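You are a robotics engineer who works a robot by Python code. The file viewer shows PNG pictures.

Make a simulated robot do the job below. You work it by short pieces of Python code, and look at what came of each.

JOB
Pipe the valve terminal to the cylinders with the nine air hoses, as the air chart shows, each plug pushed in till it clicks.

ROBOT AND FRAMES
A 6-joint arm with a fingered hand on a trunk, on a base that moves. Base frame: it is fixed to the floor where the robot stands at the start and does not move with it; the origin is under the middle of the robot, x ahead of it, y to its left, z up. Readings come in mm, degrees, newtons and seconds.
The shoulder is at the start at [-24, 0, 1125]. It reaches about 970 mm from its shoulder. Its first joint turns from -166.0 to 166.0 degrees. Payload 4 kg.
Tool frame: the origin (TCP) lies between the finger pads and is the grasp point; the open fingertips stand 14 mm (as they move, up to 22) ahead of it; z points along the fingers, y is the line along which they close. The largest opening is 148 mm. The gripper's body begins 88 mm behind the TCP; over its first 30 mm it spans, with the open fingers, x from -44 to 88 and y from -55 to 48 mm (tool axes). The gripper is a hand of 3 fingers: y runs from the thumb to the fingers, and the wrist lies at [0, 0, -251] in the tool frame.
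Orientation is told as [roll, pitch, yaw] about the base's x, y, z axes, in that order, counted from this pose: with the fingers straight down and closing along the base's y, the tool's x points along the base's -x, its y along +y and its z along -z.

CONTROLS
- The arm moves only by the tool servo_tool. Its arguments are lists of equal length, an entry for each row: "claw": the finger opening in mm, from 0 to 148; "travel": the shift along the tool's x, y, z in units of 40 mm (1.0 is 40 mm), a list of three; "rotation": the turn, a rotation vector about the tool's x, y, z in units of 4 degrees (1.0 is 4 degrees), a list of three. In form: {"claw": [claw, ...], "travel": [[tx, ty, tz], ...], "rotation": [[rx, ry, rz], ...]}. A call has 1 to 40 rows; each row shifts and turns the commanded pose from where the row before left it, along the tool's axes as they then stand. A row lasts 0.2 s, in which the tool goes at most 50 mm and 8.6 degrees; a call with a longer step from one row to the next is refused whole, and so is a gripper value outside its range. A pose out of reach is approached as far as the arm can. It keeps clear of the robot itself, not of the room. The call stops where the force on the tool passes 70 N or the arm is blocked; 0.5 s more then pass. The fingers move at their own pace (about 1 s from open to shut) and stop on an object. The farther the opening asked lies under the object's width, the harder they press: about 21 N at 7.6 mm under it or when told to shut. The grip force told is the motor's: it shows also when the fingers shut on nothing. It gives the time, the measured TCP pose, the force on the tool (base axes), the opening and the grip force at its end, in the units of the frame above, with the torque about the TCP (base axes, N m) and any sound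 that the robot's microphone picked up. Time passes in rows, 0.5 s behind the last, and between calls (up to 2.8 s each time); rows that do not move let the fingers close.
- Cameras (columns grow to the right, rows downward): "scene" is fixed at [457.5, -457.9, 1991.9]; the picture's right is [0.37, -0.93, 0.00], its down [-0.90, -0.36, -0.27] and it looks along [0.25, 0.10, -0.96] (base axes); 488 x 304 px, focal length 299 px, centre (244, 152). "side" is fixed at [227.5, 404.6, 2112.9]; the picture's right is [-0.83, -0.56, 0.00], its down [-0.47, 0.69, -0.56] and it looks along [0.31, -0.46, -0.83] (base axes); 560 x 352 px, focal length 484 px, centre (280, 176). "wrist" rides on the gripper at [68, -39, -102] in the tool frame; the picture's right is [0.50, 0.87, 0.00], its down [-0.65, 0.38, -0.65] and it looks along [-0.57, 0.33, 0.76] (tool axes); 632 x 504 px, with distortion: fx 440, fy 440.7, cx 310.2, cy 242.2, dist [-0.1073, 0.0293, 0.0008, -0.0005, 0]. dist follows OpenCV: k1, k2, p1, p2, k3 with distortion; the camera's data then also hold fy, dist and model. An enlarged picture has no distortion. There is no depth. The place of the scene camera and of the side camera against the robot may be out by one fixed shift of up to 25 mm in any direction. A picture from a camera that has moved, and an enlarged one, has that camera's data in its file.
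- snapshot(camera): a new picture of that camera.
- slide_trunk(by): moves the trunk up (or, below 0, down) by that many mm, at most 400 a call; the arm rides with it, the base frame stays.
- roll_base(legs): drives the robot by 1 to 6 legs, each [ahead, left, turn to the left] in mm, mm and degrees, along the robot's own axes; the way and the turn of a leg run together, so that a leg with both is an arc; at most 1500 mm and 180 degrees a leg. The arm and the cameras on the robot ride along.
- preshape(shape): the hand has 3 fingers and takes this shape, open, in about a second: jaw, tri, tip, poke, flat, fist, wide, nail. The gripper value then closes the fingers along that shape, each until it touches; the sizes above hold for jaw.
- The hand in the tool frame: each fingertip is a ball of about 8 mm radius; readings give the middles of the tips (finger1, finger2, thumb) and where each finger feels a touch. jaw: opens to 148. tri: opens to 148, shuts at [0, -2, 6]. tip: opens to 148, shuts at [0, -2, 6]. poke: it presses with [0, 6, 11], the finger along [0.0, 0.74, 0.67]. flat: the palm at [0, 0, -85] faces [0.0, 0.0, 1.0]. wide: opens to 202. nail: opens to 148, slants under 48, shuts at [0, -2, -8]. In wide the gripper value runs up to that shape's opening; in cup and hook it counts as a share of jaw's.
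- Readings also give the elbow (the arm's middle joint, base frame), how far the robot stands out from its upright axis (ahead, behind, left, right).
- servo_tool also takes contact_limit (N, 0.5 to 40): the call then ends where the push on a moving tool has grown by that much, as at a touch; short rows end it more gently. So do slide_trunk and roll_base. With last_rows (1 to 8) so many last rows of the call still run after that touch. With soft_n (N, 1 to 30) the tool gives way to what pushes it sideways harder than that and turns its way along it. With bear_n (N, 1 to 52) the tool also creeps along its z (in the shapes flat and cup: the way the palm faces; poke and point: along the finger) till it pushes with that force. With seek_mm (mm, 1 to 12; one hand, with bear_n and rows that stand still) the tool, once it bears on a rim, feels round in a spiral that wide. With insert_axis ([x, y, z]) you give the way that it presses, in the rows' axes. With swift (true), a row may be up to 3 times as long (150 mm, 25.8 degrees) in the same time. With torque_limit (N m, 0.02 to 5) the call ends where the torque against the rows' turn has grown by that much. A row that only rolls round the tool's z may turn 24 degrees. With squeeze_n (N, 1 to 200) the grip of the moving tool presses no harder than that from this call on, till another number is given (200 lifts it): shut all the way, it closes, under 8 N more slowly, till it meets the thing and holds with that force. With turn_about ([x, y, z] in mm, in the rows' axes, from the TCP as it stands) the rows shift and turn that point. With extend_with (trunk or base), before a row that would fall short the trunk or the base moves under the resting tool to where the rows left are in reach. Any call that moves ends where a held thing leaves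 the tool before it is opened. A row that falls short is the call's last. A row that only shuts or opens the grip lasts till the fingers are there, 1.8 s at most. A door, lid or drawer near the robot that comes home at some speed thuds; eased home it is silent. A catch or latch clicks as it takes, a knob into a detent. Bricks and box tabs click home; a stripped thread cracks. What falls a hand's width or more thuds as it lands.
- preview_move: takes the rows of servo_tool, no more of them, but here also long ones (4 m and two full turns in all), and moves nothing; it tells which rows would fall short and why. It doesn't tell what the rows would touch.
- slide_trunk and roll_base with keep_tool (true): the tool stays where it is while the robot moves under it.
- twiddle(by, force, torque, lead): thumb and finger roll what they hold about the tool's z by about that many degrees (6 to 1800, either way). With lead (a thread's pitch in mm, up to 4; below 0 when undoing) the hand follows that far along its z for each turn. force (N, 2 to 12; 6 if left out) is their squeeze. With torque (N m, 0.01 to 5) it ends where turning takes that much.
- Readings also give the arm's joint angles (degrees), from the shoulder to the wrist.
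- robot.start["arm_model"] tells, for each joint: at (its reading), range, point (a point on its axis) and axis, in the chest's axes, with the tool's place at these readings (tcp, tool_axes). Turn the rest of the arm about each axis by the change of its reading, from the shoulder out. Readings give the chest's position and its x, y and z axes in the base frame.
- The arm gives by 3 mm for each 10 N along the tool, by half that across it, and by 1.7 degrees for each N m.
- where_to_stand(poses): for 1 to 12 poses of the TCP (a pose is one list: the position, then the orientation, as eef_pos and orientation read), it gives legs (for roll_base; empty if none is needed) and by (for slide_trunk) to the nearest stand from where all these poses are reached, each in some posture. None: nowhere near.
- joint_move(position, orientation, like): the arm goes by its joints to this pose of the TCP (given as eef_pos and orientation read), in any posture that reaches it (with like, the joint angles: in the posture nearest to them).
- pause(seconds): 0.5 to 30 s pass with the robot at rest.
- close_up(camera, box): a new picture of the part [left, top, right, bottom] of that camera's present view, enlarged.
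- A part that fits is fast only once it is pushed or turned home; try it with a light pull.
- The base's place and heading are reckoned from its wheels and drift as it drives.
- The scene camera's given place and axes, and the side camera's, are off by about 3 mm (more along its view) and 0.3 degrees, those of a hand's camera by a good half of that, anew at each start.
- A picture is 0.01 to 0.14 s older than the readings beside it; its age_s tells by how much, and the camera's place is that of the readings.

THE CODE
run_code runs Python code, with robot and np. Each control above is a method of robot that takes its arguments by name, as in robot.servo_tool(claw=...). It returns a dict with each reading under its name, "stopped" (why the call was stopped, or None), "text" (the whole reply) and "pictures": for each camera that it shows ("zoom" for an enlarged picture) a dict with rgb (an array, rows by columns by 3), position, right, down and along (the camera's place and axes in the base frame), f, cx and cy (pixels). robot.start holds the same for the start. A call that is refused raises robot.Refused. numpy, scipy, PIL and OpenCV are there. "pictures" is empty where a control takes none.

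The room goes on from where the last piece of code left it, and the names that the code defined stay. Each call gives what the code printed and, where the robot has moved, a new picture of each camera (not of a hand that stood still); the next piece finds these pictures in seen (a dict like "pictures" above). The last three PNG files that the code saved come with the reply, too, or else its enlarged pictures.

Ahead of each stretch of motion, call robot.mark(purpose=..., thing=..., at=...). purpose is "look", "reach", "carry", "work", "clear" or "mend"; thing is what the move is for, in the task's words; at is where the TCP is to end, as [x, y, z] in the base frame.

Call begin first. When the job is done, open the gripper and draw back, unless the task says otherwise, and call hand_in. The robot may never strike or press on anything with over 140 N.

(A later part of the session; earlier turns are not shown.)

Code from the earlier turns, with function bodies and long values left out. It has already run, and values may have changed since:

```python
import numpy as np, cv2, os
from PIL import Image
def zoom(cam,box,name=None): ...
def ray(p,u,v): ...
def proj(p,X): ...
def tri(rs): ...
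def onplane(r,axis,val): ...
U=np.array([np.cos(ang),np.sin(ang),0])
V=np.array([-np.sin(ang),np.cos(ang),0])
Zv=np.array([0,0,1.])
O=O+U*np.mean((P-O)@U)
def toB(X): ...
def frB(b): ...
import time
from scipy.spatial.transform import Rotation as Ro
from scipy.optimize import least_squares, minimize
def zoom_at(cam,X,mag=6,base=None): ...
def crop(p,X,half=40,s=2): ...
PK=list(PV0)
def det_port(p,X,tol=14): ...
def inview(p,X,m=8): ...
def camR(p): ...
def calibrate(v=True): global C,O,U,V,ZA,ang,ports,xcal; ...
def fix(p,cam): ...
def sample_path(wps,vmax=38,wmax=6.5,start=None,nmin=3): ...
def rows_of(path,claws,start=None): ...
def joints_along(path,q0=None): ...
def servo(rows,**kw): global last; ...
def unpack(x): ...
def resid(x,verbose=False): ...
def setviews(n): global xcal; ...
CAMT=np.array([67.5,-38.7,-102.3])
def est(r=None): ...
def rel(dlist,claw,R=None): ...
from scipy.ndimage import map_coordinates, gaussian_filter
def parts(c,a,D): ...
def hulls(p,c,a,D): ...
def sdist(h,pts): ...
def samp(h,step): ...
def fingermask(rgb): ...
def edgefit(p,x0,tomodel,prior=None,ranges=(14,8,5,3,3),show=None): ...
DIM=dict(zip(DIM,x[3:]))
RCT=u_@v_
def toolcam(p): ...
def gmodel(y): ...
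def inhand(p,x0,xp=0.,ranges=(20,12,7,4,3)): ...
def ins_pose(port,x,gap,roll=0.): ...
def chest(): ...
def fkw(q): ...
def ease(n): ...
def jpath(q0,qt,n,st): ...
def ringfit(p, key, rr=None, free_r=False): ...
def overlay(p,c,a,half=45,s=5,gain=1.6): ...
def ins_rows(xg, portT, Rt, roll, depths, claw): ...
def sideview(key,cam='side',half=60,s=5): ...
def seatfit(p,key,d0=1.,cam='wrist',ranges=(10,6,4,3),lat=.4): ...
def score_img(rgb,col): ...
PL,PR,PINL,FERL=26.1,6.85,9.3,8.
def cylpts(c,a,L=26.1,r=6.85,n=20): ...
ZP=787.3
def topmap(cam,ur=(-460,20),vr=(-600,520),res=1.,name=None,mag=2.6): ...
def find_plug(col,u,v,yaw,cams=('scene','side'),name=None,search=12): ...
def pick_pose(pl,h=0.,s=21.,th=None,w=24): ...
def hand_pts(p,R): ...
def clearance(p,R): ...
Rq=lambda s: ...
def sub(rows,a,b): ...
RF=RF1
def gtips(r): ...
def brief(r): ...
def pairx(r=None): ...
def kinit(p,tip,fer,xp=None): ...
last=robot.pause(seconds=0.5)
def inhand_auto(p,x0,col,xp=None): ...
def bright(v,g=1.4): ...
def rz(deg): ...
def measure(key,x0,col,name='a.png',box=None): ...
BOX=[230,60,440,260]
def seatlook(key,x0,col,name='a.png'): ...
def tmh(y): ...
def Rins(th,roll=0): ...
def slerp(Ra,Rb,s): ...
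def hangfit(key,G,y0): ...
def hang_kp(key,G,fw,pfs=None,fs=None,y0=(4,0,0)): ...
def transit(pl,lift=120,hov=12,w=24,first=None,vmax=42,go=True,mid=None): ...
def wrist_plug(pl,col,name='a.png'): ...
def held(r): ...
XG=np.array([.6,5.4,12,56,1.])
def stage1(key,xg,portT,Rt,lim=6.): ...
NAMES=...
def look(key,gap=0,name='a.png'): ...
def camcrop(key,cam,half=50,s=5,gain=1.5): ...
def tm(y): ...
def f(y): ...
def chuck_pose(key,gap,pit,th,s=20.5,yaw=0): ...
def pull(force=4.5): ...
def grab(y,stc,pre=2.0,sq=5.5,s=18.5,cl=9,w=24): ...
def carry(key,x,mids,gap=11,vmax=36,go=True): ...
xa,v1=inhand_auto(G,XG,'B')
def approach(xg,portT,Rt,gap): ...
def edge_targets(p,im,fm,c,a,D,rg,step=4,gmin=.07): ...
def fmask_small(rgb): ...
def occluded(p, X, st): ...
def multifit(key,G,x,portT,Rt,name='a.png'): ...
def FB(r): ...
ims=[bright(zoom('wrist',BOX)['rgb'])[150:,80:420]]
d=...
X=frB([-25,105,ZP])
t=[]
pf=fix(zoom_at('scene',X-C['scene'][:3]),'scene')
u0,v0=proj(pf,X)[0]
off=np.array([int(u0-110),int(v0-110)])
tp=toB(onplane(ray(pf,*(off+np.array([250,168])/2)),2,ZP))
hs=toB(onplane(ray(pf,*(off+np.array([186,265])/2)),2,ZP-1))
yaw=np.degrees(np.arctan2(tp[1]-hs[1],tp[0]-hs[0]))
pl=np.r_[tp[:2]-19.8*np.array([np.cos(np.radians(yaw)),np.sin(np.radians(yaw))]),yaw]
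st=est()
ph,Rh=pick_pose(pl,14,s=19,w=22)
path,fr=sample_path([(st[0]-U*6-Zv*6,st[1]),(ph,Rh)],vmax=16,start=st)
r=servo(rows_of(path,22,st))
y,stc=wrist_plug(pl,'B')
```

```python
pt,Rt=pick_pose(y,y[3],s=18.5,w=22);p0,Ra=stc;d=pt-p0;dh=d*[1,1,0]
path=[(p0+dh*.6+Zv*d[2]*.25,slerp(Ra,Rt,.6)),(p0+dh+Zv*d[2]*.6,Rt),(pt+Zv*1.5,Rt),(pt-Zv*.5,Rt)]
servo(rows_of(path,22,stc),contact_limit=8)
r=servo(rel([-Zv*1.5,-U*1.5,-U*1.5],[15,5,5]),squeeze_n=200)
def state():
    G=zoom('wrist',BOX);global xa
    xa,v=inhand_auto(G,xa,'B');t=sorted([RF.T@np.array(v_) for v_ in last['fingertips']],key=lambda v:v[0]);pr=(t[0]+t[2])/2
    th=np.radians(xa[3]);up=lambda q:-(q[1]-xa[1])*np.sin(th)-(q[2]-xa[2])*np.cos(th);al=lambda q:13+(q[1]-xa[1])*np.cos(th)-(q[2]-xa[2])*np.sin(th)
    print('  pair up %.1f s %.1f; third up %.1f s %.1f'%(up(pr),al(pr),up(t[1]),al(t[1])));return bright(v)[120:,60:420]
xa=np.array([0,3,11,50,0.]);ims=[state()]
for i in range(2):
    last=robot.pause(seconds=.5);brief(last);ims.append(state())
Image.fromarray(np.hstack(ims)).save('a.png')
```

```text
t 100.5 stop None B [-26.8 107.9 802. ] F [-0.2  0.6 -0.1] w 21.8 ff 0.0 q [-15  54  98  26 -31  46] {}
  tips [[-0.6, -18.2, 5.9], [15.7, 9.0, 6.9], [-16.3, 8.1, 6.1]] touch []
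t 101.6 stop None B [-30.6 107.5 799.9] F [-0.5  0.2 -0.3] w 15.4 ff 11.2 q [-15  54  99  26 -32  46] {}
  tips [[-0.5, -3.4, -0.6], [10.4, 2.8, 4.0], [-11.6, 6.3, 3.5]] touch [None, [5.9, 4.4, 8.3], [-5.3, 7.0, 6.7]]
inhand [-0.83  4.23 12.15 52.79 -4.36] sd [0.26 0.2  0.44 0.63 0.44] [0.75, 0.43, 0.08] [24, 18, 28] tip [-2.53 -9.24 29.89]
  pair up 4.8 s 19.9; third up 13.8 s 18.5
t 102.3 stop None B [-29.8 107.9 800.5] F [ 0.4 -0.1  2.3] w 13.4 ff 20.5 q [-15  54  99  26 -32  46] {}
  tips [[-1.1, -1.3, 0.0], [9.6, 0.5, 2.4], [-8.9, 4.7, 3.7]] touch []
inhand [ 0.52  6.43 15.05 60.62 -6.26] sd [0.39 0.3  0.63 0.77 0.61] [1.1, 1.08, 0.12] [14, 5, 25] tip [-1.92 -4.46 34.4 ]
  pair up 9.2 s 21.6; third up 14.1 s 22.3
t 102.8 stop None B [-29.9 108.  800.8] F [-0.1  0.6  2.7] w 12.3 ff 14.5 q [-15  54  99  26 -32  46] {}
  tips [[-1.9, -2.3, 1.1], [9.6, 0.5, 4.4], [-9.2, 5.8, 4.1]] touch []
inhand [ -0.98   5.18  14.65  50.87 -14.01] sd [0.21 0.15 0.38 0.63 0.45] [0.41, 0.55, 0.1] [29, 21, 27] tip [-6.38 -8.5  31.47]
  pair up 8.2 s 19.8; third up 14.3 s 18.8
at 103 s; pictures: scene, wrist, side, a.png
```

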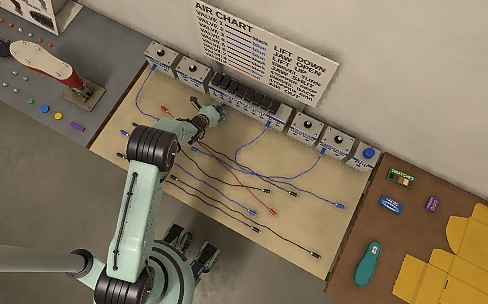

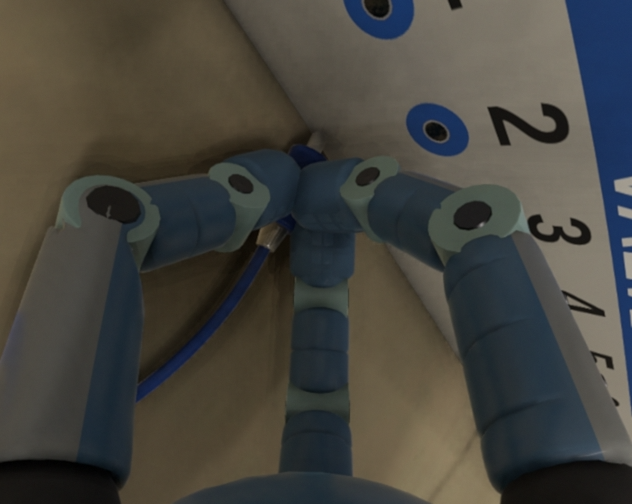

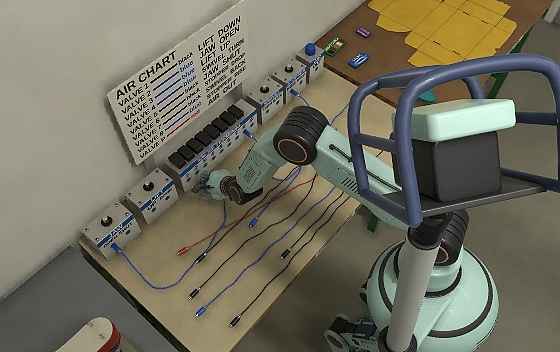

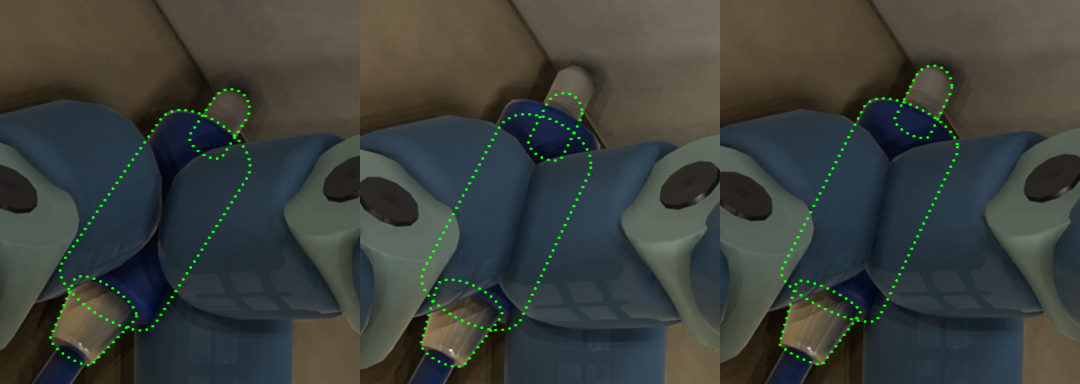

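```python
THP=56
p,R=est();c,a,D=gmodel(xa);cb=toB(p+R@c);ab=toB(O+R@a);pl=np.array([cb[0],cb[1],np.degrees(np.arctan2(ab[1],ab[0]))]);print(pl)
st=est();ph,Rh=pick_pose(pl,7,s=21,w=22);path=[(st[0]+Zv*3-U*1,st[1]),((st[0]+ph)/2+Zv*2,slerp(st[1],Rh,.6)),(ph,Rh)]
r=servo(rows_of(path,22,st))
y,stc=wrist_plug(pl,'B')
ZE=ports['5'][2]+60;t=[]
for cam,v in (('side',265),('side',420),('side',-255),('scene',-385)):
    X=frB([0,v,ZE]);pf=fix(zoom_at(cam,X-C[cam][:3]),cam);im,off=crop(pf,X,70,2)
    for q in (proj(pf,[frB([0,v+dv,ZE]) for dv in range(-60,61,10)])-off)*2: cv2.circle(im,tuple(((q-.5)*16).astype(int)),14,(255,0,0),-1,cv2.LINE_AA,4)
    t.append(im)
Image.fromarray(np.hstack(t)).save('b.png');print(ZE)
```

```text
[-21.84 108.6   12.56]
Traceback (most recent call last):
  File "code89", line 5, in <module>
    r=servo(rows_of(path,22,st))
  File "code16", line 32, in servo
    r=robot.servo_tool(**rows,**kw);last=r;brief(r);return r
Refused: row 2 steps farther than a row can; nothing moved
at 103 s; pictures: scene, wrist, side
```

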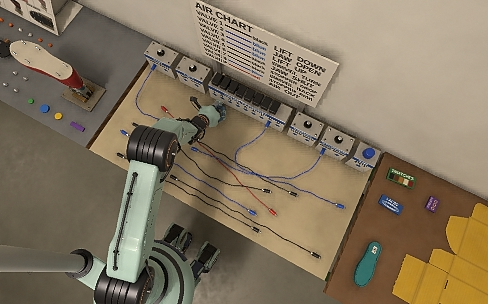

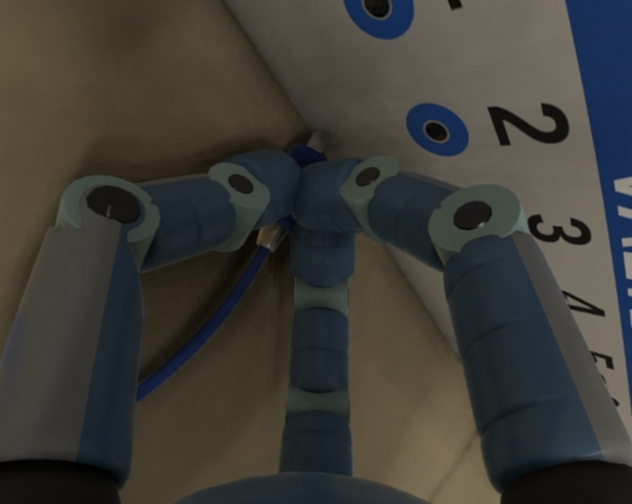

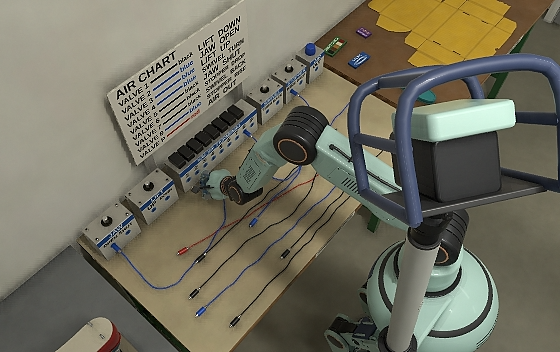

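```python
pl[2]=5
st=est();ph,Rh=pick_pose(pl,7,s=21,w=22);path=[(st[0]+Zv*3-U*1,slerp(st[1],Rh,.1)),((st[0]+ph)/2+Zv*2,slerp(st[1],Rh,.6)),(ph,Rh)]
r=servo(rows_of(path,22,st))
y,stc=wrist_plug(pl,'B')
ZE=ports['5'][2]+60;t=[]
for cam,v in (('side',265),('side',420),('side',-255),('scene',-385)):
    X=frB([0,v,ZE]);pf=fix(zoom_at(cam,X-C[cam][:3]),cam);im,off=crop(pf,X,50,3)
    for q in (proj(pf,[frB([0,v+dv,ZE]) for dv in range(-60,61,10)])-off)*3: cv2.circle(im,tuple(((q-.5)*16).astype(int)),14,(255,0,0),-1,cv2.LINE_AA,4)
    t.append(im)
Image.fromarray(np.hstack(t)).save('b.png');print(ZE)
```

```text
t 104.0 stop None B [-30.8 107.9 807.1] F [-0.2 -0.1  0.6] w 23.0 ff 0.1 q [-13  54 102  10 -40  55] {}
  tips [[-0.9, -18.8, 6.0], [16.7, 9.7, 5.6], [-16.9, 9.6, 5.8]] touch []
wrist plug [-22.7 109.2   6.6   1.7] [0.1 0.1 0.1 0.1] [1.58, 0.4, 0.25] [28, 106, 34] vs [-21.8 108.6   5. ]
889.2412509876063
at 104 s; pictures: scene, wrist, side, a.png, b.png
```

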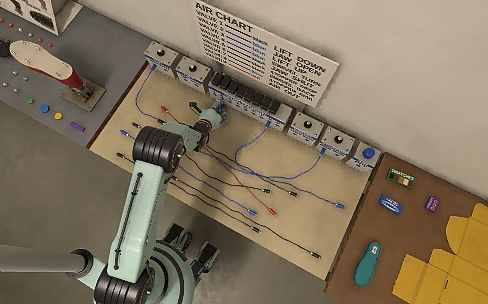

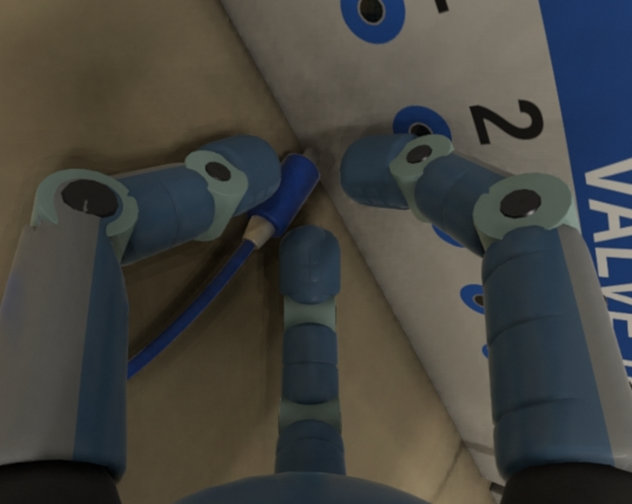

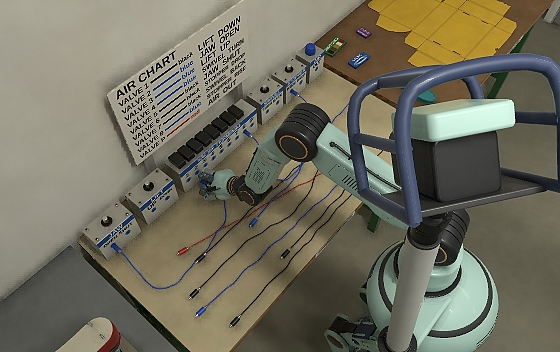

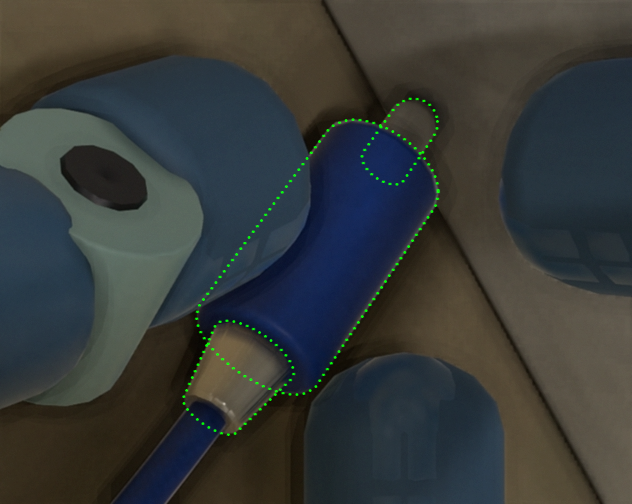

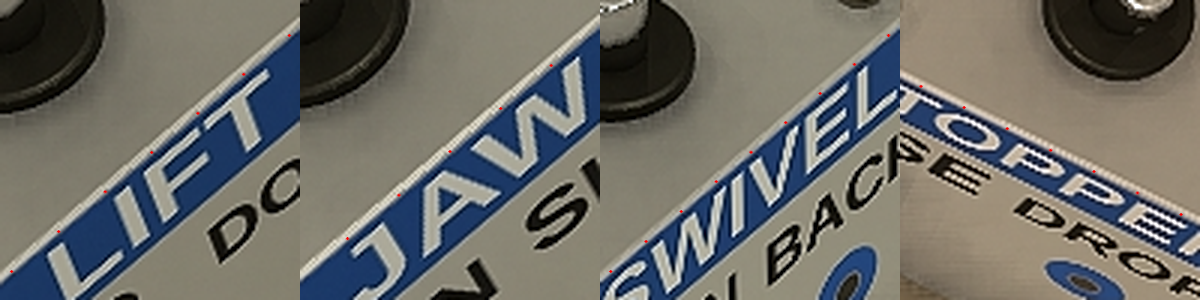

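```python
ZE=890.3;NB=(-U+Zv)/np.sqrt(2)
def plug_pose(x,cw,aw,upw):
    c,a,D=gmodel(x);up=RF@np.array([0,-1.,0]);up-=a*(up@a);up/=np.linalg.norm(up)
    R=np.stack([aw,upw,np.cross(aw,upw)],1)@np.stack([a,up,np.cross(a,up)],1).T
    return cw-R@c,R
def edge_pose(x,v,sgn,gap): return plug_pose(x,frB([0,v,ZE])+NB*(6.85+gap),V*sgn,NB)
def state(x0,col):
    G=zoom('wrist',BOX);xa,v=inhand_auto(G,x0,col);t=sorted([RF.T@np.array(v_) for v_ in last['fingertips']],key=lambda v:v[0]);pr=(t[0]+t[2])/2
    th=np.radians(xa[3]);up=lambda q:-(q[1]-xa[1])*np.sin(th)-(q[2]-xa[2])*np.cos(th);al=lambda q:13+(q[1]-xa[1])*np.cos(th)-(q[2]-xa[2])*np.sin(th)
    print('  pair up %.1f s %.1f; third up %.1f s %.1f'%(up(pr),al(pr),up(t[1]),al(t[1])));return xa,bright(v)
def to_edge(x,v,sgn,mids,gap=5,vmax=36,go=True):
    st=est();p0,Ra=st;pt,Rt=edge_pose(x,v,sgn,gap)
    rv=Ro.from_matrix(Rt@Ra.T).as_rotvec();Rs=lambda f:Ro.from_rotvec(rv*f).as_matrix()@Ra
    wp=[(p0+Zv*18-U*(6 if toB(p0)[0]>-45 else 0),Ra)]+[(frB(m[:3]),Rs(m[3])) for m in mids]+[(pt+NB*22,Rs(.97)),(pt,Rt)]
    path,fr=sample_path(wp,vmax=vmax,wmax=8,start=st);J=joints_along(path)
    print(len(path),'jmin',J.min(0).round(),'jmax',J.max(0).round(),'dq',np.abs(np.diff(J,axis=0)).max(0).round(),'clear',[clearance(*q)[0] for q in path])
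    if not go: return
    assert J[:,6].max()<1 and np.abs(np.diff(J,axis=0)).max()<25 and np.abs(J[:,3]).max()<160 and np.abs(J[:,5]).max()<168
    r=servo(rows_of(path,9,st));print(toB(est()[0]).round(1),toB(pt).round(1));return r
r=grab(y,stc,pre=3,sq=5,s=21,w=22)
xa,v1=state(XG,'B');Image.fromarray(v1).save('b.png')
to_edge(xa,245,1,[(-65,170,880,.5)],go=False)
```

```text
t 105.2 stop None B [-31.4 106.2 800.2] F [ 0.  -0.2  0.3] w 23.0 ff 0.1 q [-12  55 102   8 -41  55] {}
  tips [[0.8, -18.6, 6.1], [16.7, 9.7, 5.6], [-16.9, 9.6, 5.8]] touch []
t 106.0 stop None B [-32.2 106.6 798.8] F [-0.3 -0.3  0.2] w 20.4 ff 3.3 q [-12  56 102   8 -41  55] {}
  tips [[0.9, -13.2, 4.2], [13.9, 7.2, 4.3], [-13.9, 8.0, 5.0]] touch [None, [6.4, 7.3, 5.1], [-8.1, 11.3, 9.2]]
inhand [-0.44  2.9  13.28 57.54  1.02] sd [0.27 0.2  0.47 0.51 0.38] [0.48, 0.37, 0.18] [15, 41, 21] tip [-0.04 -9.09 32.12]
  pair up 0.6 s 22.8; third up 18.5 s 12.0
15 jmin [-13.  49.  76. -85. -55.  43.   0.] jmax [ -5.  57. 111.   8. -41.  55.   0.] dq [ 1.  4.  7. 10.  4.  4.  0.] clear [10, 18, 27, 33, 38, 41, 41, 40, 37, 33, 32, 23, 11, -6, -10]
at 106 s; pictures: scene, wrist, side, b.png
```

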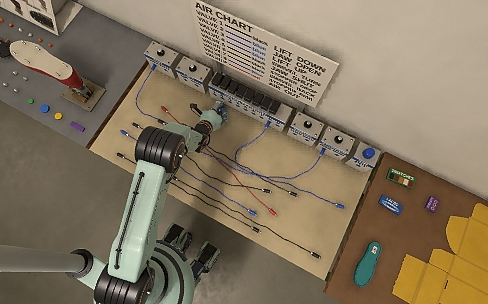

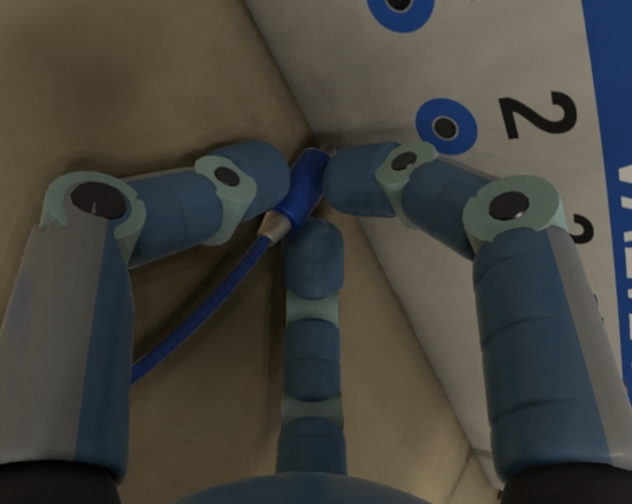

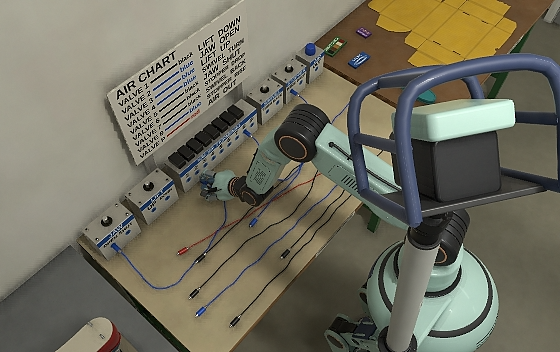

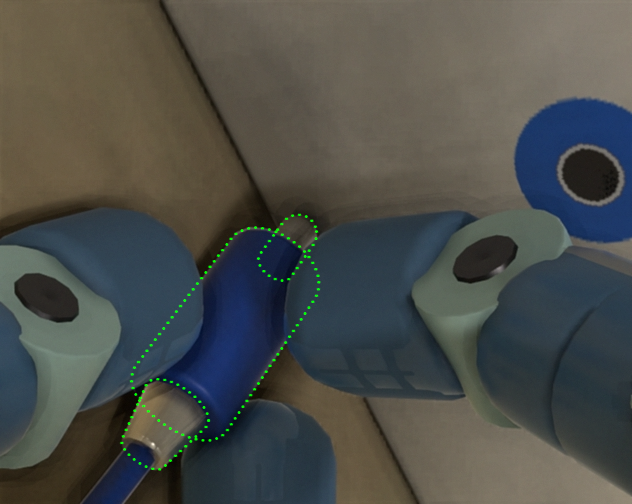

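```python
robot.mark(purpose='carry',thing='right plug of the second blue hose',at=frB([-10,245,905]).tolist())
r=to_edge(xa,250,1,[(-65,175,880,.5)])
xb,v1=state(xa,'B')
def edge_overlay(v,G,vc):
    pf=fix(G,'wrist')
    for q in proj(pf,[frB([0,vc+dv,ZE]) for dv in range(-60,61,3)]): cv2.circle(v,tuple(((q-.5)*16).astype(int)),16,(255,0,0),-1,cv2.LINE_AA,4)
G=zoom('wrist',BOX);edge_overlay(v1,G,250)
p,R=est();c,a,D=gmodel(xb);cb=toB(p+R@c)-[0,0,ZE];print('gap',(cb[2]-cb[0])/2**.5-6.85,'lat',(cb[0]+cb[2])/2**.5,'dir',toB(O+R@a))
X=frB([-8,245,ZE+8]);t=[]
for cam in ('side','scene'):
    pf=fix(zoom_at(cam,X-C[cam][:3]),cam);t.append(overlay(pf,p+R@c,R@a,63,2,1.3)[1])
Image.fromarray(np.hstack([v1,np.vstack(t)])).save('a.png')
```

```text
15 jmin [-13.  49.  76. -85. -54.  43.   0.] jmax [ -5.  57. 111.   8. -41.  55.   0.] dq [ 1.  4.  7. 10.  4.  4.  0.] clear [10, 18, 27, 33, 38, 41, 41, 40, 37, 33, 32, 23, 11, -6, -10]
t 109.5 stop None B [-13.7 241.2 905.2] F [-0.2 -1.  -0.7] w 16.8 ff 5.1 q [ -5  58  76 -85 -55  54] {}
  tips [[0.4, -8.3, 3.1], [13.1, 6.2, 5.0], [-13.0, 7.9, 4.9]] touch [None, [7.1, 7.7, 6.0], [-6.7, 8.6, 5.1]]
[-14.  241.2 905. ] [-14.6 240.4 905.9]
inhand [ 0.35  2.8  14.31 55.67  1.7 ] sd [0.27 0.19 0.46 0.54 0.39] [0.31, 0.55, 0.04] [17, 36, 20] tip [ 1.01 -9.79 32.75]
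  pair up 1.8 s 23.1; third up 15.5 s 16.0
gap 3.5284337314149035 lat 0.5417720060394616 dir [-0.02  1.    0.04]
at 109 s; pictures: scene, wrist, side, a.png
```

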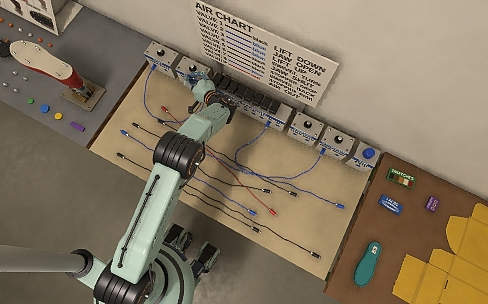

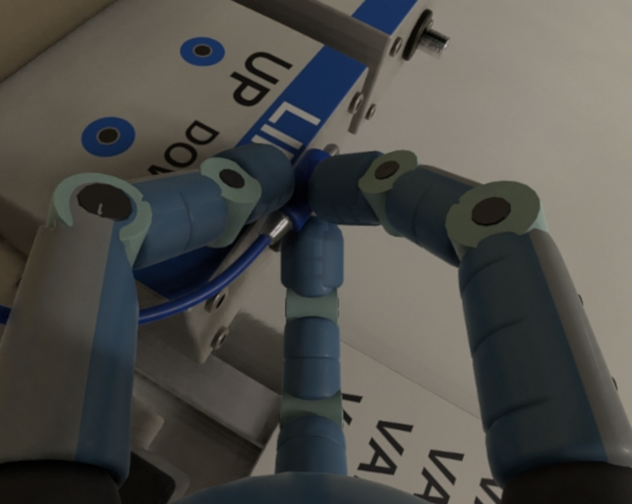

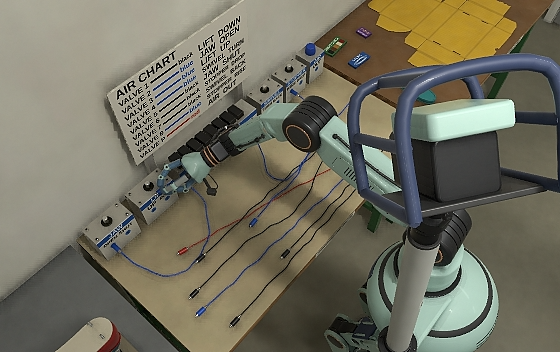

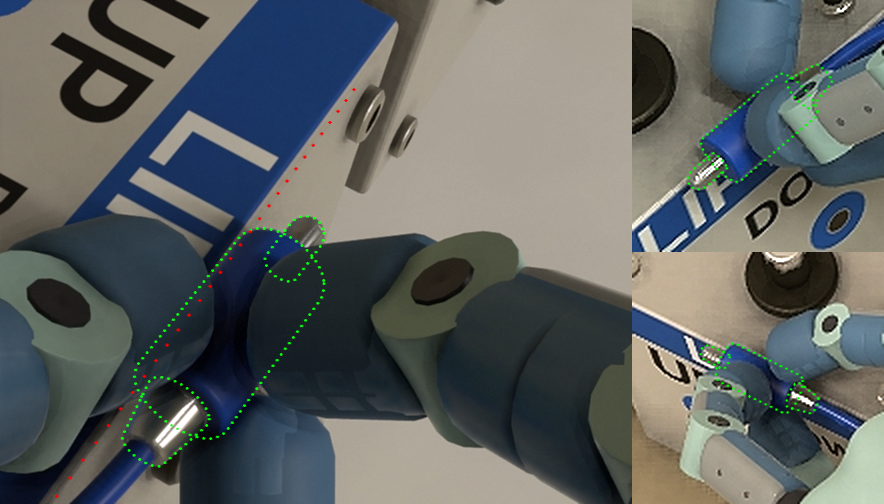

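```python
LT=(U+Zv)/np.sqrt(2)
robot.mark(purpose='work',thing='right plug of the second blue hose: seat it in the fingers',at=(est()[0]-NB*10).tolist())
r=servo(rel([-NB*3.5-LT*.5]+[-NB*3.5+V*.8]*3,9),contact_limit=11)
xc,v1=state([0,0,10,56,0],'B');G=zoom('wrist',BOX);edge_overlay(v1,G,250)
p,R=est();c,a,D=gmodel(xc);cb=toB(p+R@c)-[0,0,ZE];print('gap',(cb[2]-cb[0])/2**.5-6.85,'lat',(cb[0]+cb[2])/2**.5,'dir',toB(O+R@a));t=[]
for cam in ('side','scene'):
    pf=fix(zoom_at(cam,X-C[cam][:3]),cam);t.append(overlay(pf,p+R@c,R@a,63,2,1.3)[1])
Image.fromarray(np.hstack([v1,np.vstack(t)])).save('a.png')
```

```text
t 111.0 stop stopped in row 4: the force on the tool changed by as much as was asked; the commanded pose now lies on the row's line, as far along as the tool got B [ -8.7 241.2 901.6] F [-0.2 -1.2  2.3] w 15.7 ff 4.4 q [ -5  59  73 -85 -55  54] {'stopped in row 4': "the force on the tool changed by as much as was asked; the commanded pose now lies on the row's line, as far along as the tool got"}
  tips [[1.0, -9.6, 2.9], [14.4, 7.1, 5.8], [-11.0, 6.3, 5.4]] touch [[0.0, -3.1, 6.5], [8.3, 6.0, 6.1], [-5.5, 6.1, 4.6]]
inhand [ 1.92  0.05 13.65 57.88  0.23] sd [0.39 0.26 0.74 0.59 0.46] [0.45, 0.47, 0.08] [16, 27, 12] tip [  2.01 -11.83  32.57]
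  pair up -1.3 s 23.3; third up 13.9 s 17.0
gap -1.2058599709725284 lat 4.0061407719132385 dir [-0.01  1.   -0.  ]
at 111 s; pictures: scene, wrist, side, a.png
```

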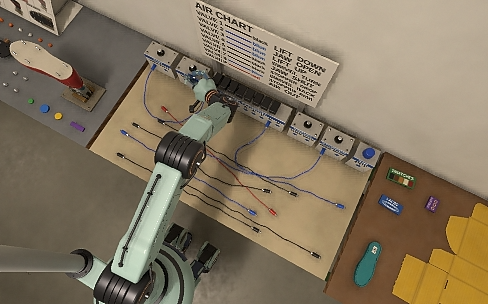

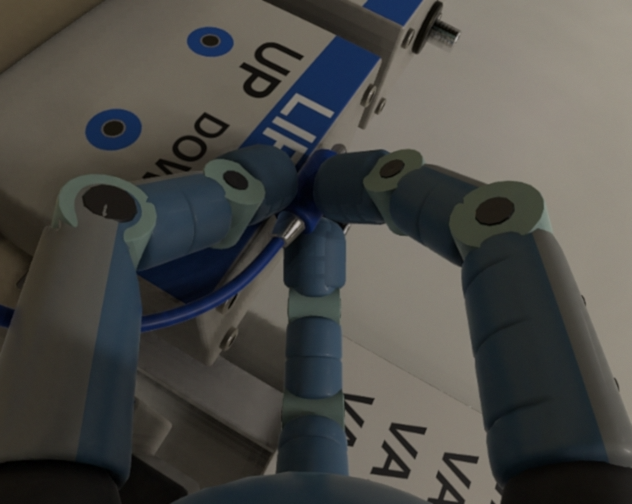

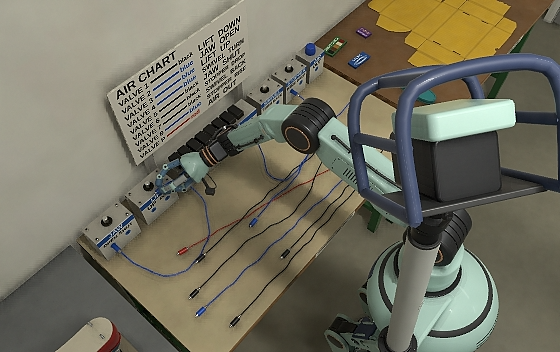

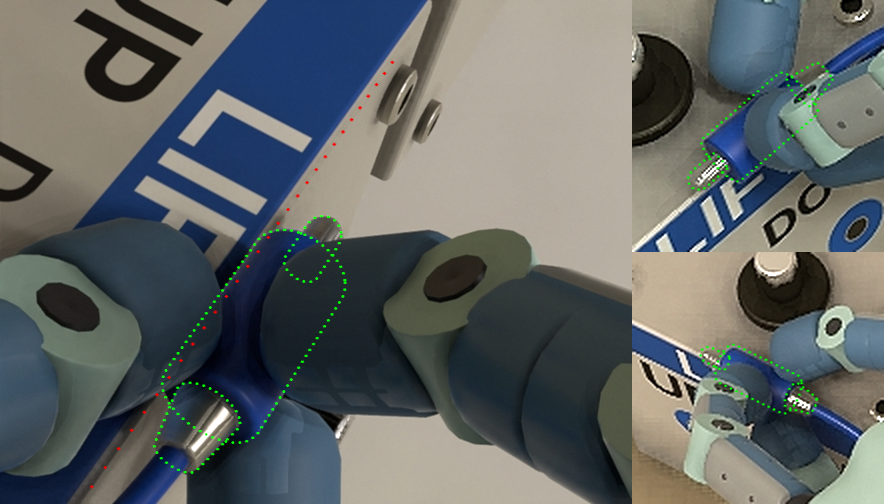

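```python
r=servo(rel([-LT*3-NB*1.5,-LT*1-NB*3,-NB*2.5+V*.5,-NB*2+V*.5],9),contact_limit=12)
def edge_look(x0,col,vc):
    xc,v1=state(x0,col);G=zoom('wrist',BOX);edge_overlay(v1,G,vc)
    p,R=est();c,a,D=gmodel(xc);cb=toB(p+R@c)-[0,0,ZE];print('gap',round((cb[2]-cb[0])/2**.5-6.85,1),'lat',round((cb[0]+cb[2])/2**.5,1),'dir',toB(O+R@a));t=[]
    X=frB([-8,vc,ZE+8])
    for cam in ('side','scene'):
        pf=fix(zoom_at(cam,X-C[cam][:3]),cam);t.append(overlay(pf,p+R@c,R@a,63,2,1.3)[1])
    Image.fromarray(np.hstack([v1,np.vstack(t)])).save('a.png');return xc
xc=edge_look([0,-1.5,11,57,0],'B',250)
```

```text
t 112.3 stop None B [ -5.9 241.3 895.2] F [-2.3 -1.3 10.3] w 17.4 ff 5.1 q [ -5  60  72 -85 -55  54] {}
  tips [[2.7, -13.2, 3.8], [14.4, 7.4, 5.9], [-10.0, 5.7, 3.1]] touch [[4.7, -8.1, 6.9], [10.2, 6.3, 7.0], [-6.5, 7.4, 8.9]]
inhand [ 1.91  0.12 13.18 40.45 -9.09] sd [0.25 0.17 0.42 1.63 1.04] [0.63, 0.65, 0.96] [12, 37, 21] tip [ -1.62 -16.67  27.49]
  pair up 2.4 s 23.5; third up 15.8 s 9.0
gap -7.3 lat 1.7 dir [-0.33  0.94  0.09]
at 112 s; pictures: scene, wrist, side, a.png
```

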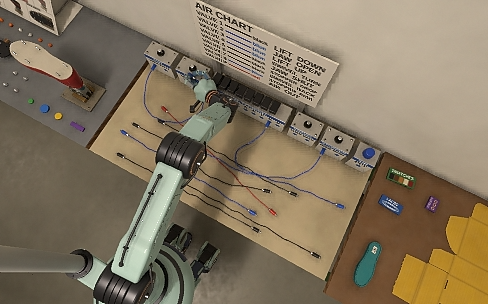

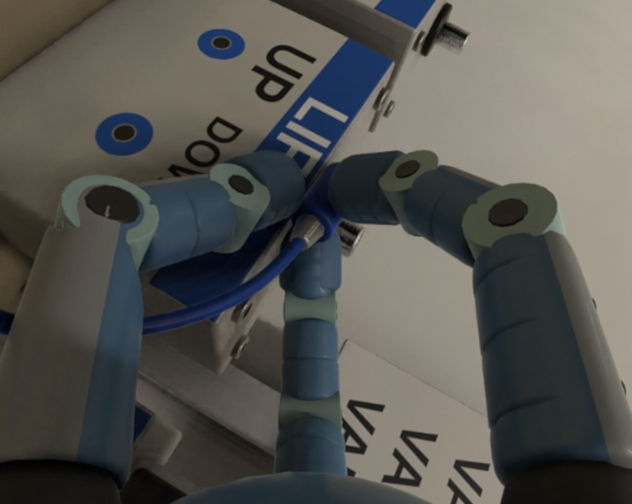

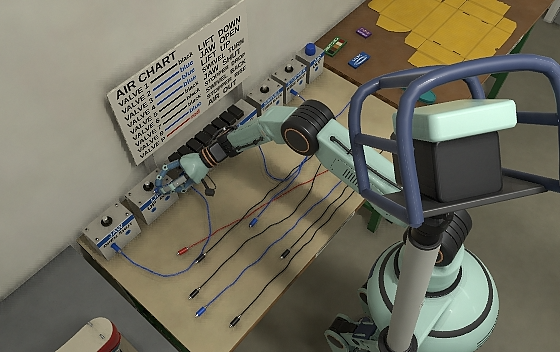

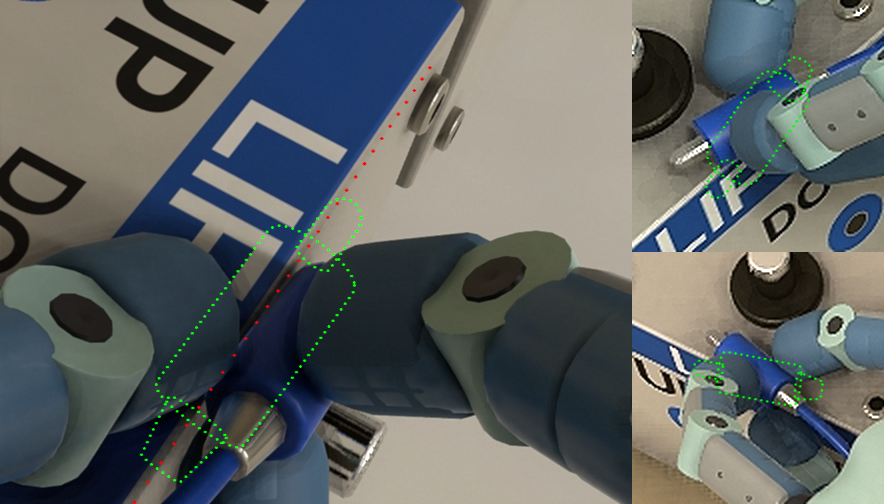

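```python
p,R=est();G=zoom('wrist',BOX);pfw=fix(G,'wrist');cw=p+R@gmodel(xc)[0];X=frB([-8,250,ZE+8]);PF={};OF={}
for cam in ('side','scene'):
    PF[cam]=fix(zoom_at(cam,X-C[cam][:3]),cam);u0,v0=proj(PF[cam],cw)[0];OF[cam]=np.array([int(u0-63),int(v0-63)])
tip,e=tri([ray(PF['side'],*(OF['side']+np.array([678-632,159])/2)),ray(PF['scene'],*(OF['scene']+np.array([713-632,339-252])/2))]);print(toB(tip),e)
fer,e=tri([ray(pfw,232,460),ray(PF['scene'],*(OF['scene']+np.array([798-632,408-252])/2))]);print(toB(fer),e,np.linalg.norm(tip-fer))
a=(tip-fer)/np.linalg.norm(tip-fer);c=(tip+fer)/2+a*.6;Rg=R@RF;print('in grip',Rg.T@(c-p),Rg.T@a)
for t in last['fingertips']:
    q=p+R@np.array(t);d=q-c;print(toB(q).round(1),'s',round(13-d@a,1),'radial',toB(O+d-a*(d@a)).round(1))
```

```text
[  5.91 272.44 895.7 ] [np.float64(0.6919235566257949), np.float64(0.6919235566261153)]
[ -4.28 232.07 897.7 ] [np.float64(0.4217078664899687), np.float64(0.4217078664899004)] 41.68382690876533
in grip [ 5.39 -3.68 11.22] [ 0.15 -0.34  0.93]
[ -9.4 251.5 903.3] s 17.1 radial [-9.4  2.7  6.4]
[ 12.1 242.6 898.5] s 20.3 radial [12.9 -3.2  1.4]
[ -7.3 240.8 883.4] s 26.0 radial [ -5.1   0.6 -13.9]
at 112 s; pictures: 500_zoom.png, 501_zoom.png, 502_zoom.png
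```

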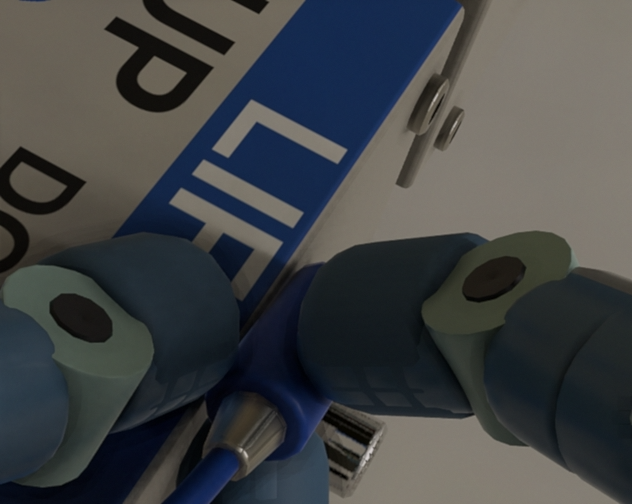

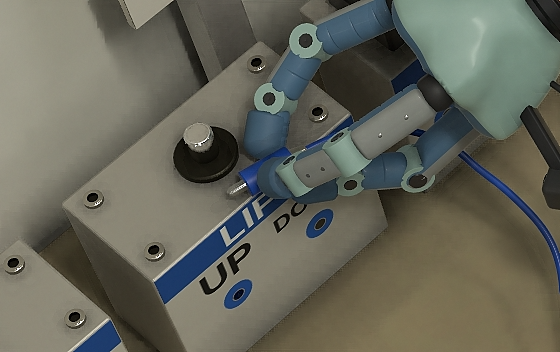

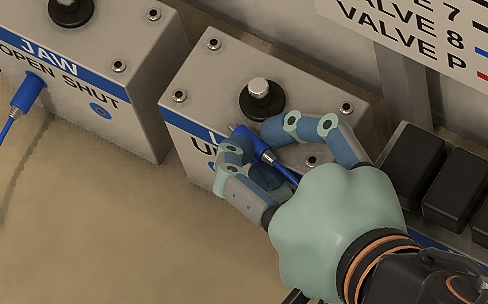

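```python
r=servo(rel([Zv*1.5,Zv*1.5,Zv*1.5-U*.5,Zv*2-U*1.5,NB*8],[0]*5),squeeze_n=16)
xc=edge_look([0,-1,10,72,0],'B',250)
```

```text
t 113.8 stop None B [-14.  242.8 902.5] F [-0.1 -0.4 -0.2] w 15.2 ff 15.8 q [ -5  58  75 -85 -54  53] {}
  tips [[-1.0, -11.7, 4.0], [11.4, 7.4, 6.0], [-8.5, 4.9, 3.2]] touch [[1.4, -7.6, 5.4], [8.2, 3.7, 5.1], [-4.2, 3.6, 1.9]]
inhand [ 2.1  -0.86 12.66 61.96 -3.33] sd [0.33 0.22 0.52 0.65 0.61] [0.13, 1.35, 0.54] [1, 35, 19] tip [  0.8  -11.34  32.34]
  pair up -2.4 s 23.4; third up 13.6 s 15.6
gap 5.3 lat 0.4 dir [-0.    0.99 -0.11]
at 114 s; pictures: scene, wrist, side, a.png
```

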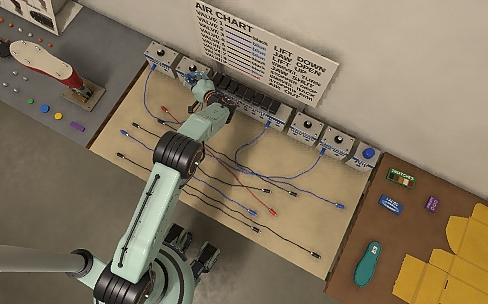

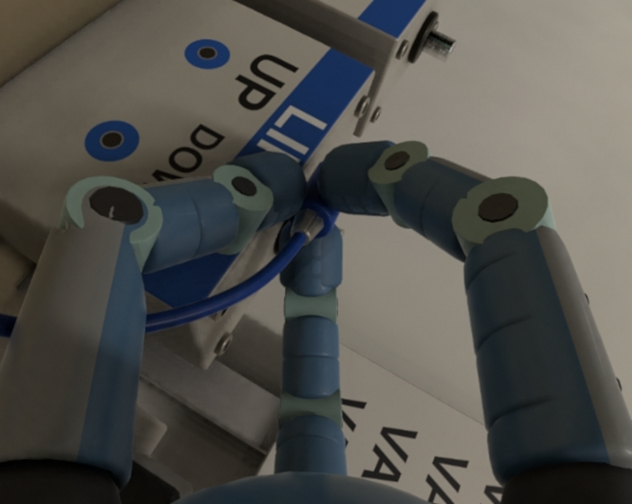

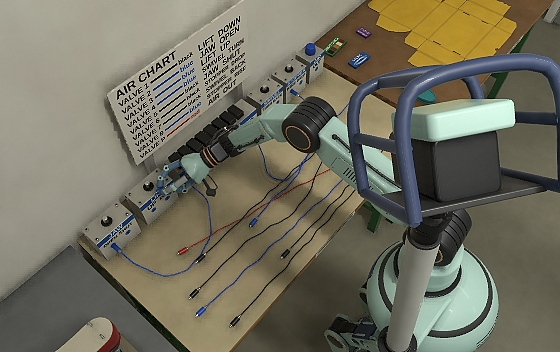

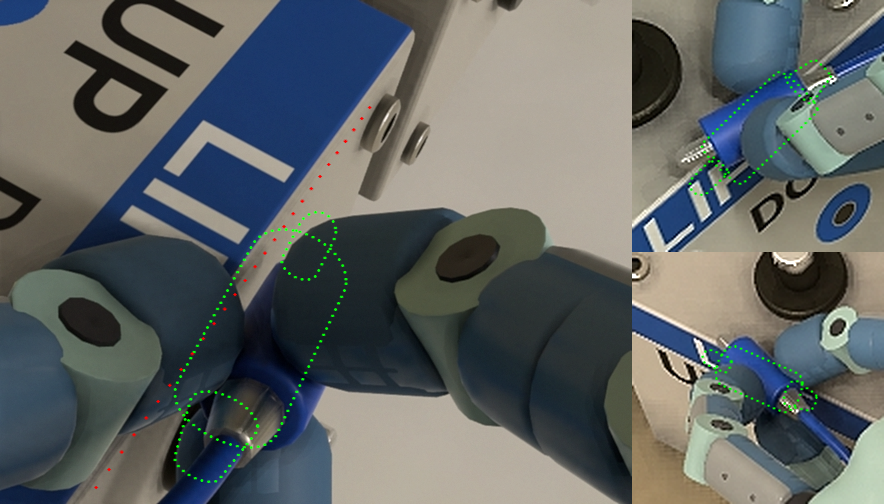

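```python
def world_views(G,tcp,Rt,X):
    q=toolcam(G);Wv=dict(G);Wv['position']=tcp+Rt@q['position']
    for k in ('right','down','along'): Wv[k]=Rt@q[k]
    views=[dict(p=Wv,im=gaussian_filter(np.sqrt(G['rgb'].astype(np.float32)),(.9,.9,0)),fm=cv2.dilate(fingermask(G['rgb']).astype(np.uint8),np.ones((7,7)))>0,rg=(12,7,4,3),sg=1.5,step=4,far=False)]
    for cam in ('side','scene'):
        pf=fix(zoom_at(cam,X-C[cam][:3]),cam);fm=fmask_small(pf['rgb'])
        # mask what the hand's body hides
        occ=np.zeros(fm.shape,np.uint8);segs=[]
        for an in (30,150,-90):
            e=np.array([np.cos(np.radians(an)),np.sin(np.radians(an)),0]);P=[e*30+[0,0,-12],e*46+[0,0,-42],e*42+[0,0,-95]]
            segs+=[(P[i]*(1-t)+P[i+1]*t,10.5) for i in range(2) for t in np.linspace(0,1,8)]
        segs+=[(np.array([0,0,-115.]),52),(np.array([72,-42,-108.]),20),(np.array([55,-32,-120.]),12),(np.array([0,0,-170.]),38),(np.array([0,0,-210.]),42),(np.array([0,0,-251.]),58)]
        L=np.linalg.norm(X-pf['position'])
        for x,r in segs:
            w=tcp+Rt@x;l=np.linalg.norm(w-pf['position'])
            if l<L-8: cv2.circle(occ,tuple(proj(pf,w)[0].astype(int)),int(r*pf['f']/l),1,-1)
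        views.append(dict(p=pf,im=gaussian_filter(np.sqrt(pf['rgb'].astype(np.float32)),(.5,.5,0)),fm=fm|(occ>0),rg=(3.5,2.5,1.75,1.5),sg=.6,step=1.5,far=True))
    return views
def body_score(v,col):
    rgb=v['p']['rgb'];im=gaussian_filter(rgb.astype(np.float32),(.7,.7,0));r,g,b=im[...,0],im[...,1],im[...,2];s=r+g+b+1
    if col=='B': x=((b-g)/s-0.2)/0.07
    elif col=='R': x=((r-g)/s-0.2)/0.12
    else: x=np.minimum((.45-s/np.percentile(s,75))/.1,(0.11-np.abs(r-b)/s)/.04)
    x=np.clip(x,-.7,1);x[v['fm']&(x<.5)]=0;return x
def gfit(col,G,tcp,Rt,x0=None,name='a.png',wide=True):
    T3=[RF.T@np.array(t) for t in last.get('touch',[]) if t is not None];cen=np.mean(T3,0) if len(T3)==3 else None
    views=world_views(G,tcp,Rt,tcp+Rt@np.array([0,0,12.]));tm=lambda y:(tcp+Rt@gmodel(y)[0],Rt@gmodel(y)[1],DIM)
    SC=[body_score(v,col) for v in views];Ws=[(np.linalg.norm(tcp-v['p']['position'])/v['p']['f'])**2 for v in views]
    def cs(y):
        c,a,_=tm(y);o=0
        for v,sc,w in zip(views,SC,Ws):
            h=cv2.convexHull((proj(v['p'],cylpts(c,a,PL,PR,12))-.5).astype(np.float32))[:,0];x0_,y0_=np.maximum(h.min(0).astype(int)-1,0);x1,y1=h.max(0).astype(int)+2
            s_=sc[y0_:y1,x0_:x1];m=np.zeros(s_.shape,np.uint8)
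            if m.size: cv2.fillConvexPoly(m,((h-[x0_,y0_])*16).astype(np.int32),255,cv2.LINE_AA,4);o+=w*(m*s_).sum()/255
        return o
    cands=[]
    if cen is not None and wide:
        for th in range(55,111,7):
            for yw in range(-28,29,7):
                a=RF.T@gmodel(np.array([0,0,0,th,yw]))[1]
                for d in (0,3,6,9): y=np.r_[cen+a*d+[0,-.3,0],th,yw];cands.append((cs(y),tuple(y)))
        cands=[np.array(y) for _,y in sorted(cands)[::-1][:3]]
    if x0 is not None: cands.append(np.array(x0,float))
    def prior(y):
        if cen is None: return np.array([(y[0]-pairx())/.6])
        c,a,_=gmodel(y);d=RF@cen-c;return (d-a*(d@a))/.9
    best=None
    for y in cands:
        y=minimize(lambda y:-cs(y)+3*(prior(y)**2).sum(),y,method='Nelder-Mead',options=dict(initial_simplex=np.r_[[y],y+np.diag([1,1,1.5,4,4])],xatol=.1,fatol=.2,maxfev=250)).x if wide else y
        for it in range(4):
            c,a,D=tm(y);TT=[edge_targets(v['p'],v['im'],v['fm'],c,a,D,v['rg'][it],v['step'],.25 if v['far'] else .07) for v in views]
            def f(y):
                o=[]
                for v,T in zip(views,TT): o+=[sdist(h,t)/v['sg'] for h,t in zip(hulls(v['p'],*tm(y)),T) if len(t)]
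                o=np.concatenate(o);k=(2.,1.3,.8,.8)[it];return np.r_[np.sign(o)*k*np.sqrt(np.log1p((o/k)**2)),prior(y)]
            def jac(y):
                f0=f(y);return np.stack([(f(y+.02*e)-f0)/.02 for e in np.eye(5)],1)
            s=least_squares(f,y,jac,max_nfev=12);y=s.x
        q=np.exp(-(s.fun/.5)**2).sum()+cs(y)*.15
        if best is None or q>best[0]: best=(q,y,TT,s)
    q,y,TT,s=best;c,a,D=tm(y)
    print('gfit',y.round(1),np.sqrt(np.diag(np.linalg.pinv(s.jac.T@s.jac))).round(2),[sum(map(len,T)) for T in TT],'q',round(q),'finger s',[round(13-(np.array(t)-gmodel(y)[0])@gmodel(y)[1],1) for t in last['fingertips']])
    vis=bright(G['rgb'])
    for h in hulls(views[0]['p'],c,a,D):
        for q in samp(h,7)[0]: cv2.circle(vis,tuple(((q-.5)*16).astype(int)),10,(0,255,0),-1,cv2.LINE_AA,4)
    Image.fromarray(np.hstack([vis[:,60:480],np.vstack([overlay(v['p'],c,a,42,3,1.4)[1] for v in views[1:]])])).save(name);return y
t0=time.time();G=zoom('wrist',BOX);p,R=est();xc=gfit('B',G,p,R);print(time.time()-t0)
```

```text
gfit [ 4.4 -2.1 10.6 74.   9.5] [0.05 0.06 0.08 0.29 0.2 ] [30, 64, 37] q 115 finger s [np.float64(17.5), np.float64(18.7), np.float64(24.0)]
8.39943552017212
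at 114 s; pictures: a.png
```

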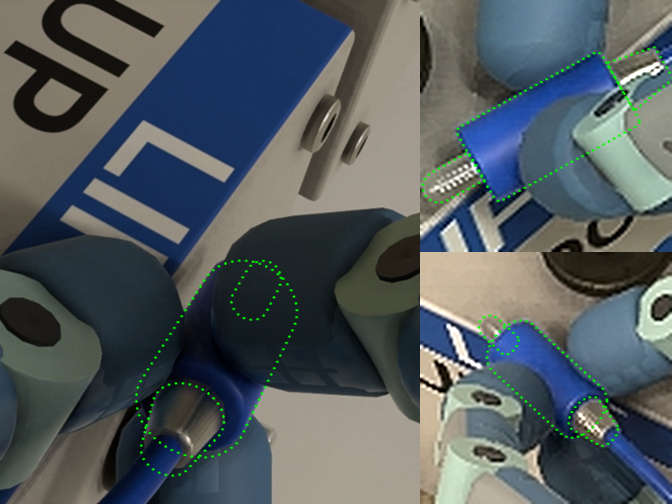

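```python
def to_port(key,x,mids,gap=9,vmax=36,go=True,claw=0):
    st=est();p0,Ra=st;pt,Rt=ins_pose(key,x,gap)
    rv=Ro.from_matrix(Rt@Ra.T).as_rotvec();Rs=lambda f:Ro.from_rotvec(rv*f).as_matrix()@Ra
    wp=[(frB(m[:3]),Rs(m[3])) for m in mids]+[(pt-U*16+Zv*8,Rs(.96)),(pt,Rt)]
    path,fr=sample_path(wp,vmax=vmax,wmax=8,start=st);J=joints_along(path);cl=np.array([clearance(*q) for q in path])
    print(len(path),'jmin',J.min(0).round(),'jmax',J.max(0).round(),'dq',np.abs(np.diff(J,axis=0)).max(0).round(),'clear',cl[:,0].tolist(),cl[:,1].min())
    if not go: return
    assert J[:,6].max()<1 and np.abs(np.diff(J,axis=0)).max()<25 and np.abs(J[:,3]).max()<160 and np.abs(J[:,5]).max()<168 and cl[:,1].min()>5
    robot.mark(purpose='carry',thing='hose plug for '+NAMES[key],at=pt.tolist())
    return servo(rows_of(path,claw,st))
def hand_by_rings(key,G):
    # the tool's place against the ports, from the rings in view
    wf=fix(robot.snapshot(camera='wrist')['pictures']['wrist'],'wrist');S=[]
    for k in PK:
        if k in done or abs(toB(ports[k])[1]-toB(ports[key])[1])>100 or not inview(wf,ports[k],30): continue
        g=zoom_at('wrist',ports[k],3.3,wf);b=det_port(fix(g,'wrist'),ports[k],6)
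        if b is None or not .85<b[3]<1.15: continue
        xr,X0,Rt,e,T=ringfit(g,k)
        if e<.3 and len(T)>60: S.append((k,Rt@(xr[:3]-X0)))
    Rt=camR(G)@RCT.T;p=G['position']-Rt@CAMT;print('rings',[(k,toB(O+s).round(1).tolist()) for k,s in S])
    if not S: return est()[0],Rt
    return p-np.mean([s for k,s in S],0),Rt
done={'RI','8','JO'}
def port_look(key,col,x0,wide=False):
    G=zoom('wrist',BOX);p,Rt=hand_by_rings(key,G);x=gfit(col,G,p,Rt,x0,wide=wide);c,a,D=gmodel(x);tip=p+Rt@(c+a*(D['L']/2+D['pl']))
    print('port-tip',(toB(ports[key])-toB(tip)).round(2),'dir',toB(O+Rt@a).round(3));return x,Rt.T@(ports[key]-p),Rt
r=to_port('2',xc,[(-40,228,915,.12),(-68,160,880,.62)])
xg,portT,Rt=port_look('2','B',xc)
```

```text
14 jmin [-11.  52.  78. -82. -72.  41.   0.] jmax [ -4.  60. 111.   1. -55.  61.   0.] dq [1. 3. 7. 9. 3. 4. 0.] clear [-9, 6, 20, 30, 33, 38, 42, 44, 45, 45, 44, 40, 30, 23] 24
t 117.0 stop None B [-41.1 111.1 830.2] F [-0.5  0.5 -0.2] w 15.0 ff 15.8 q [-11  60 106   0 -68  61] {}
  tips [[-2.3, -11.5, 3.7], [11.4, 7.4, 6.0], [-8.5, 4.9, 3.2]] touch [[0.1, -7.4, 5.3], [8.7, 3.7, 3.3], [-3.2, 4.2, 1.9]]
rings [('1', [0.3, 0.3, 0.9]), ('4', [-0.2, 1.2, 1.3])]
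gfit [ 3.4 -2.4 10.9 75.8  6.5] [0.09 0.09 0.13 0.31 0.28] [33, 20, 40] q 63 finger s [np.float64(18.4), np.float64(19.2), np.float64(23.6)]
port-tip [ 6.49 -0.1   1.59] dir [ 1.    0.06 -0.03]
at 117 s; pictures: scene, wrist, side, a.png
```

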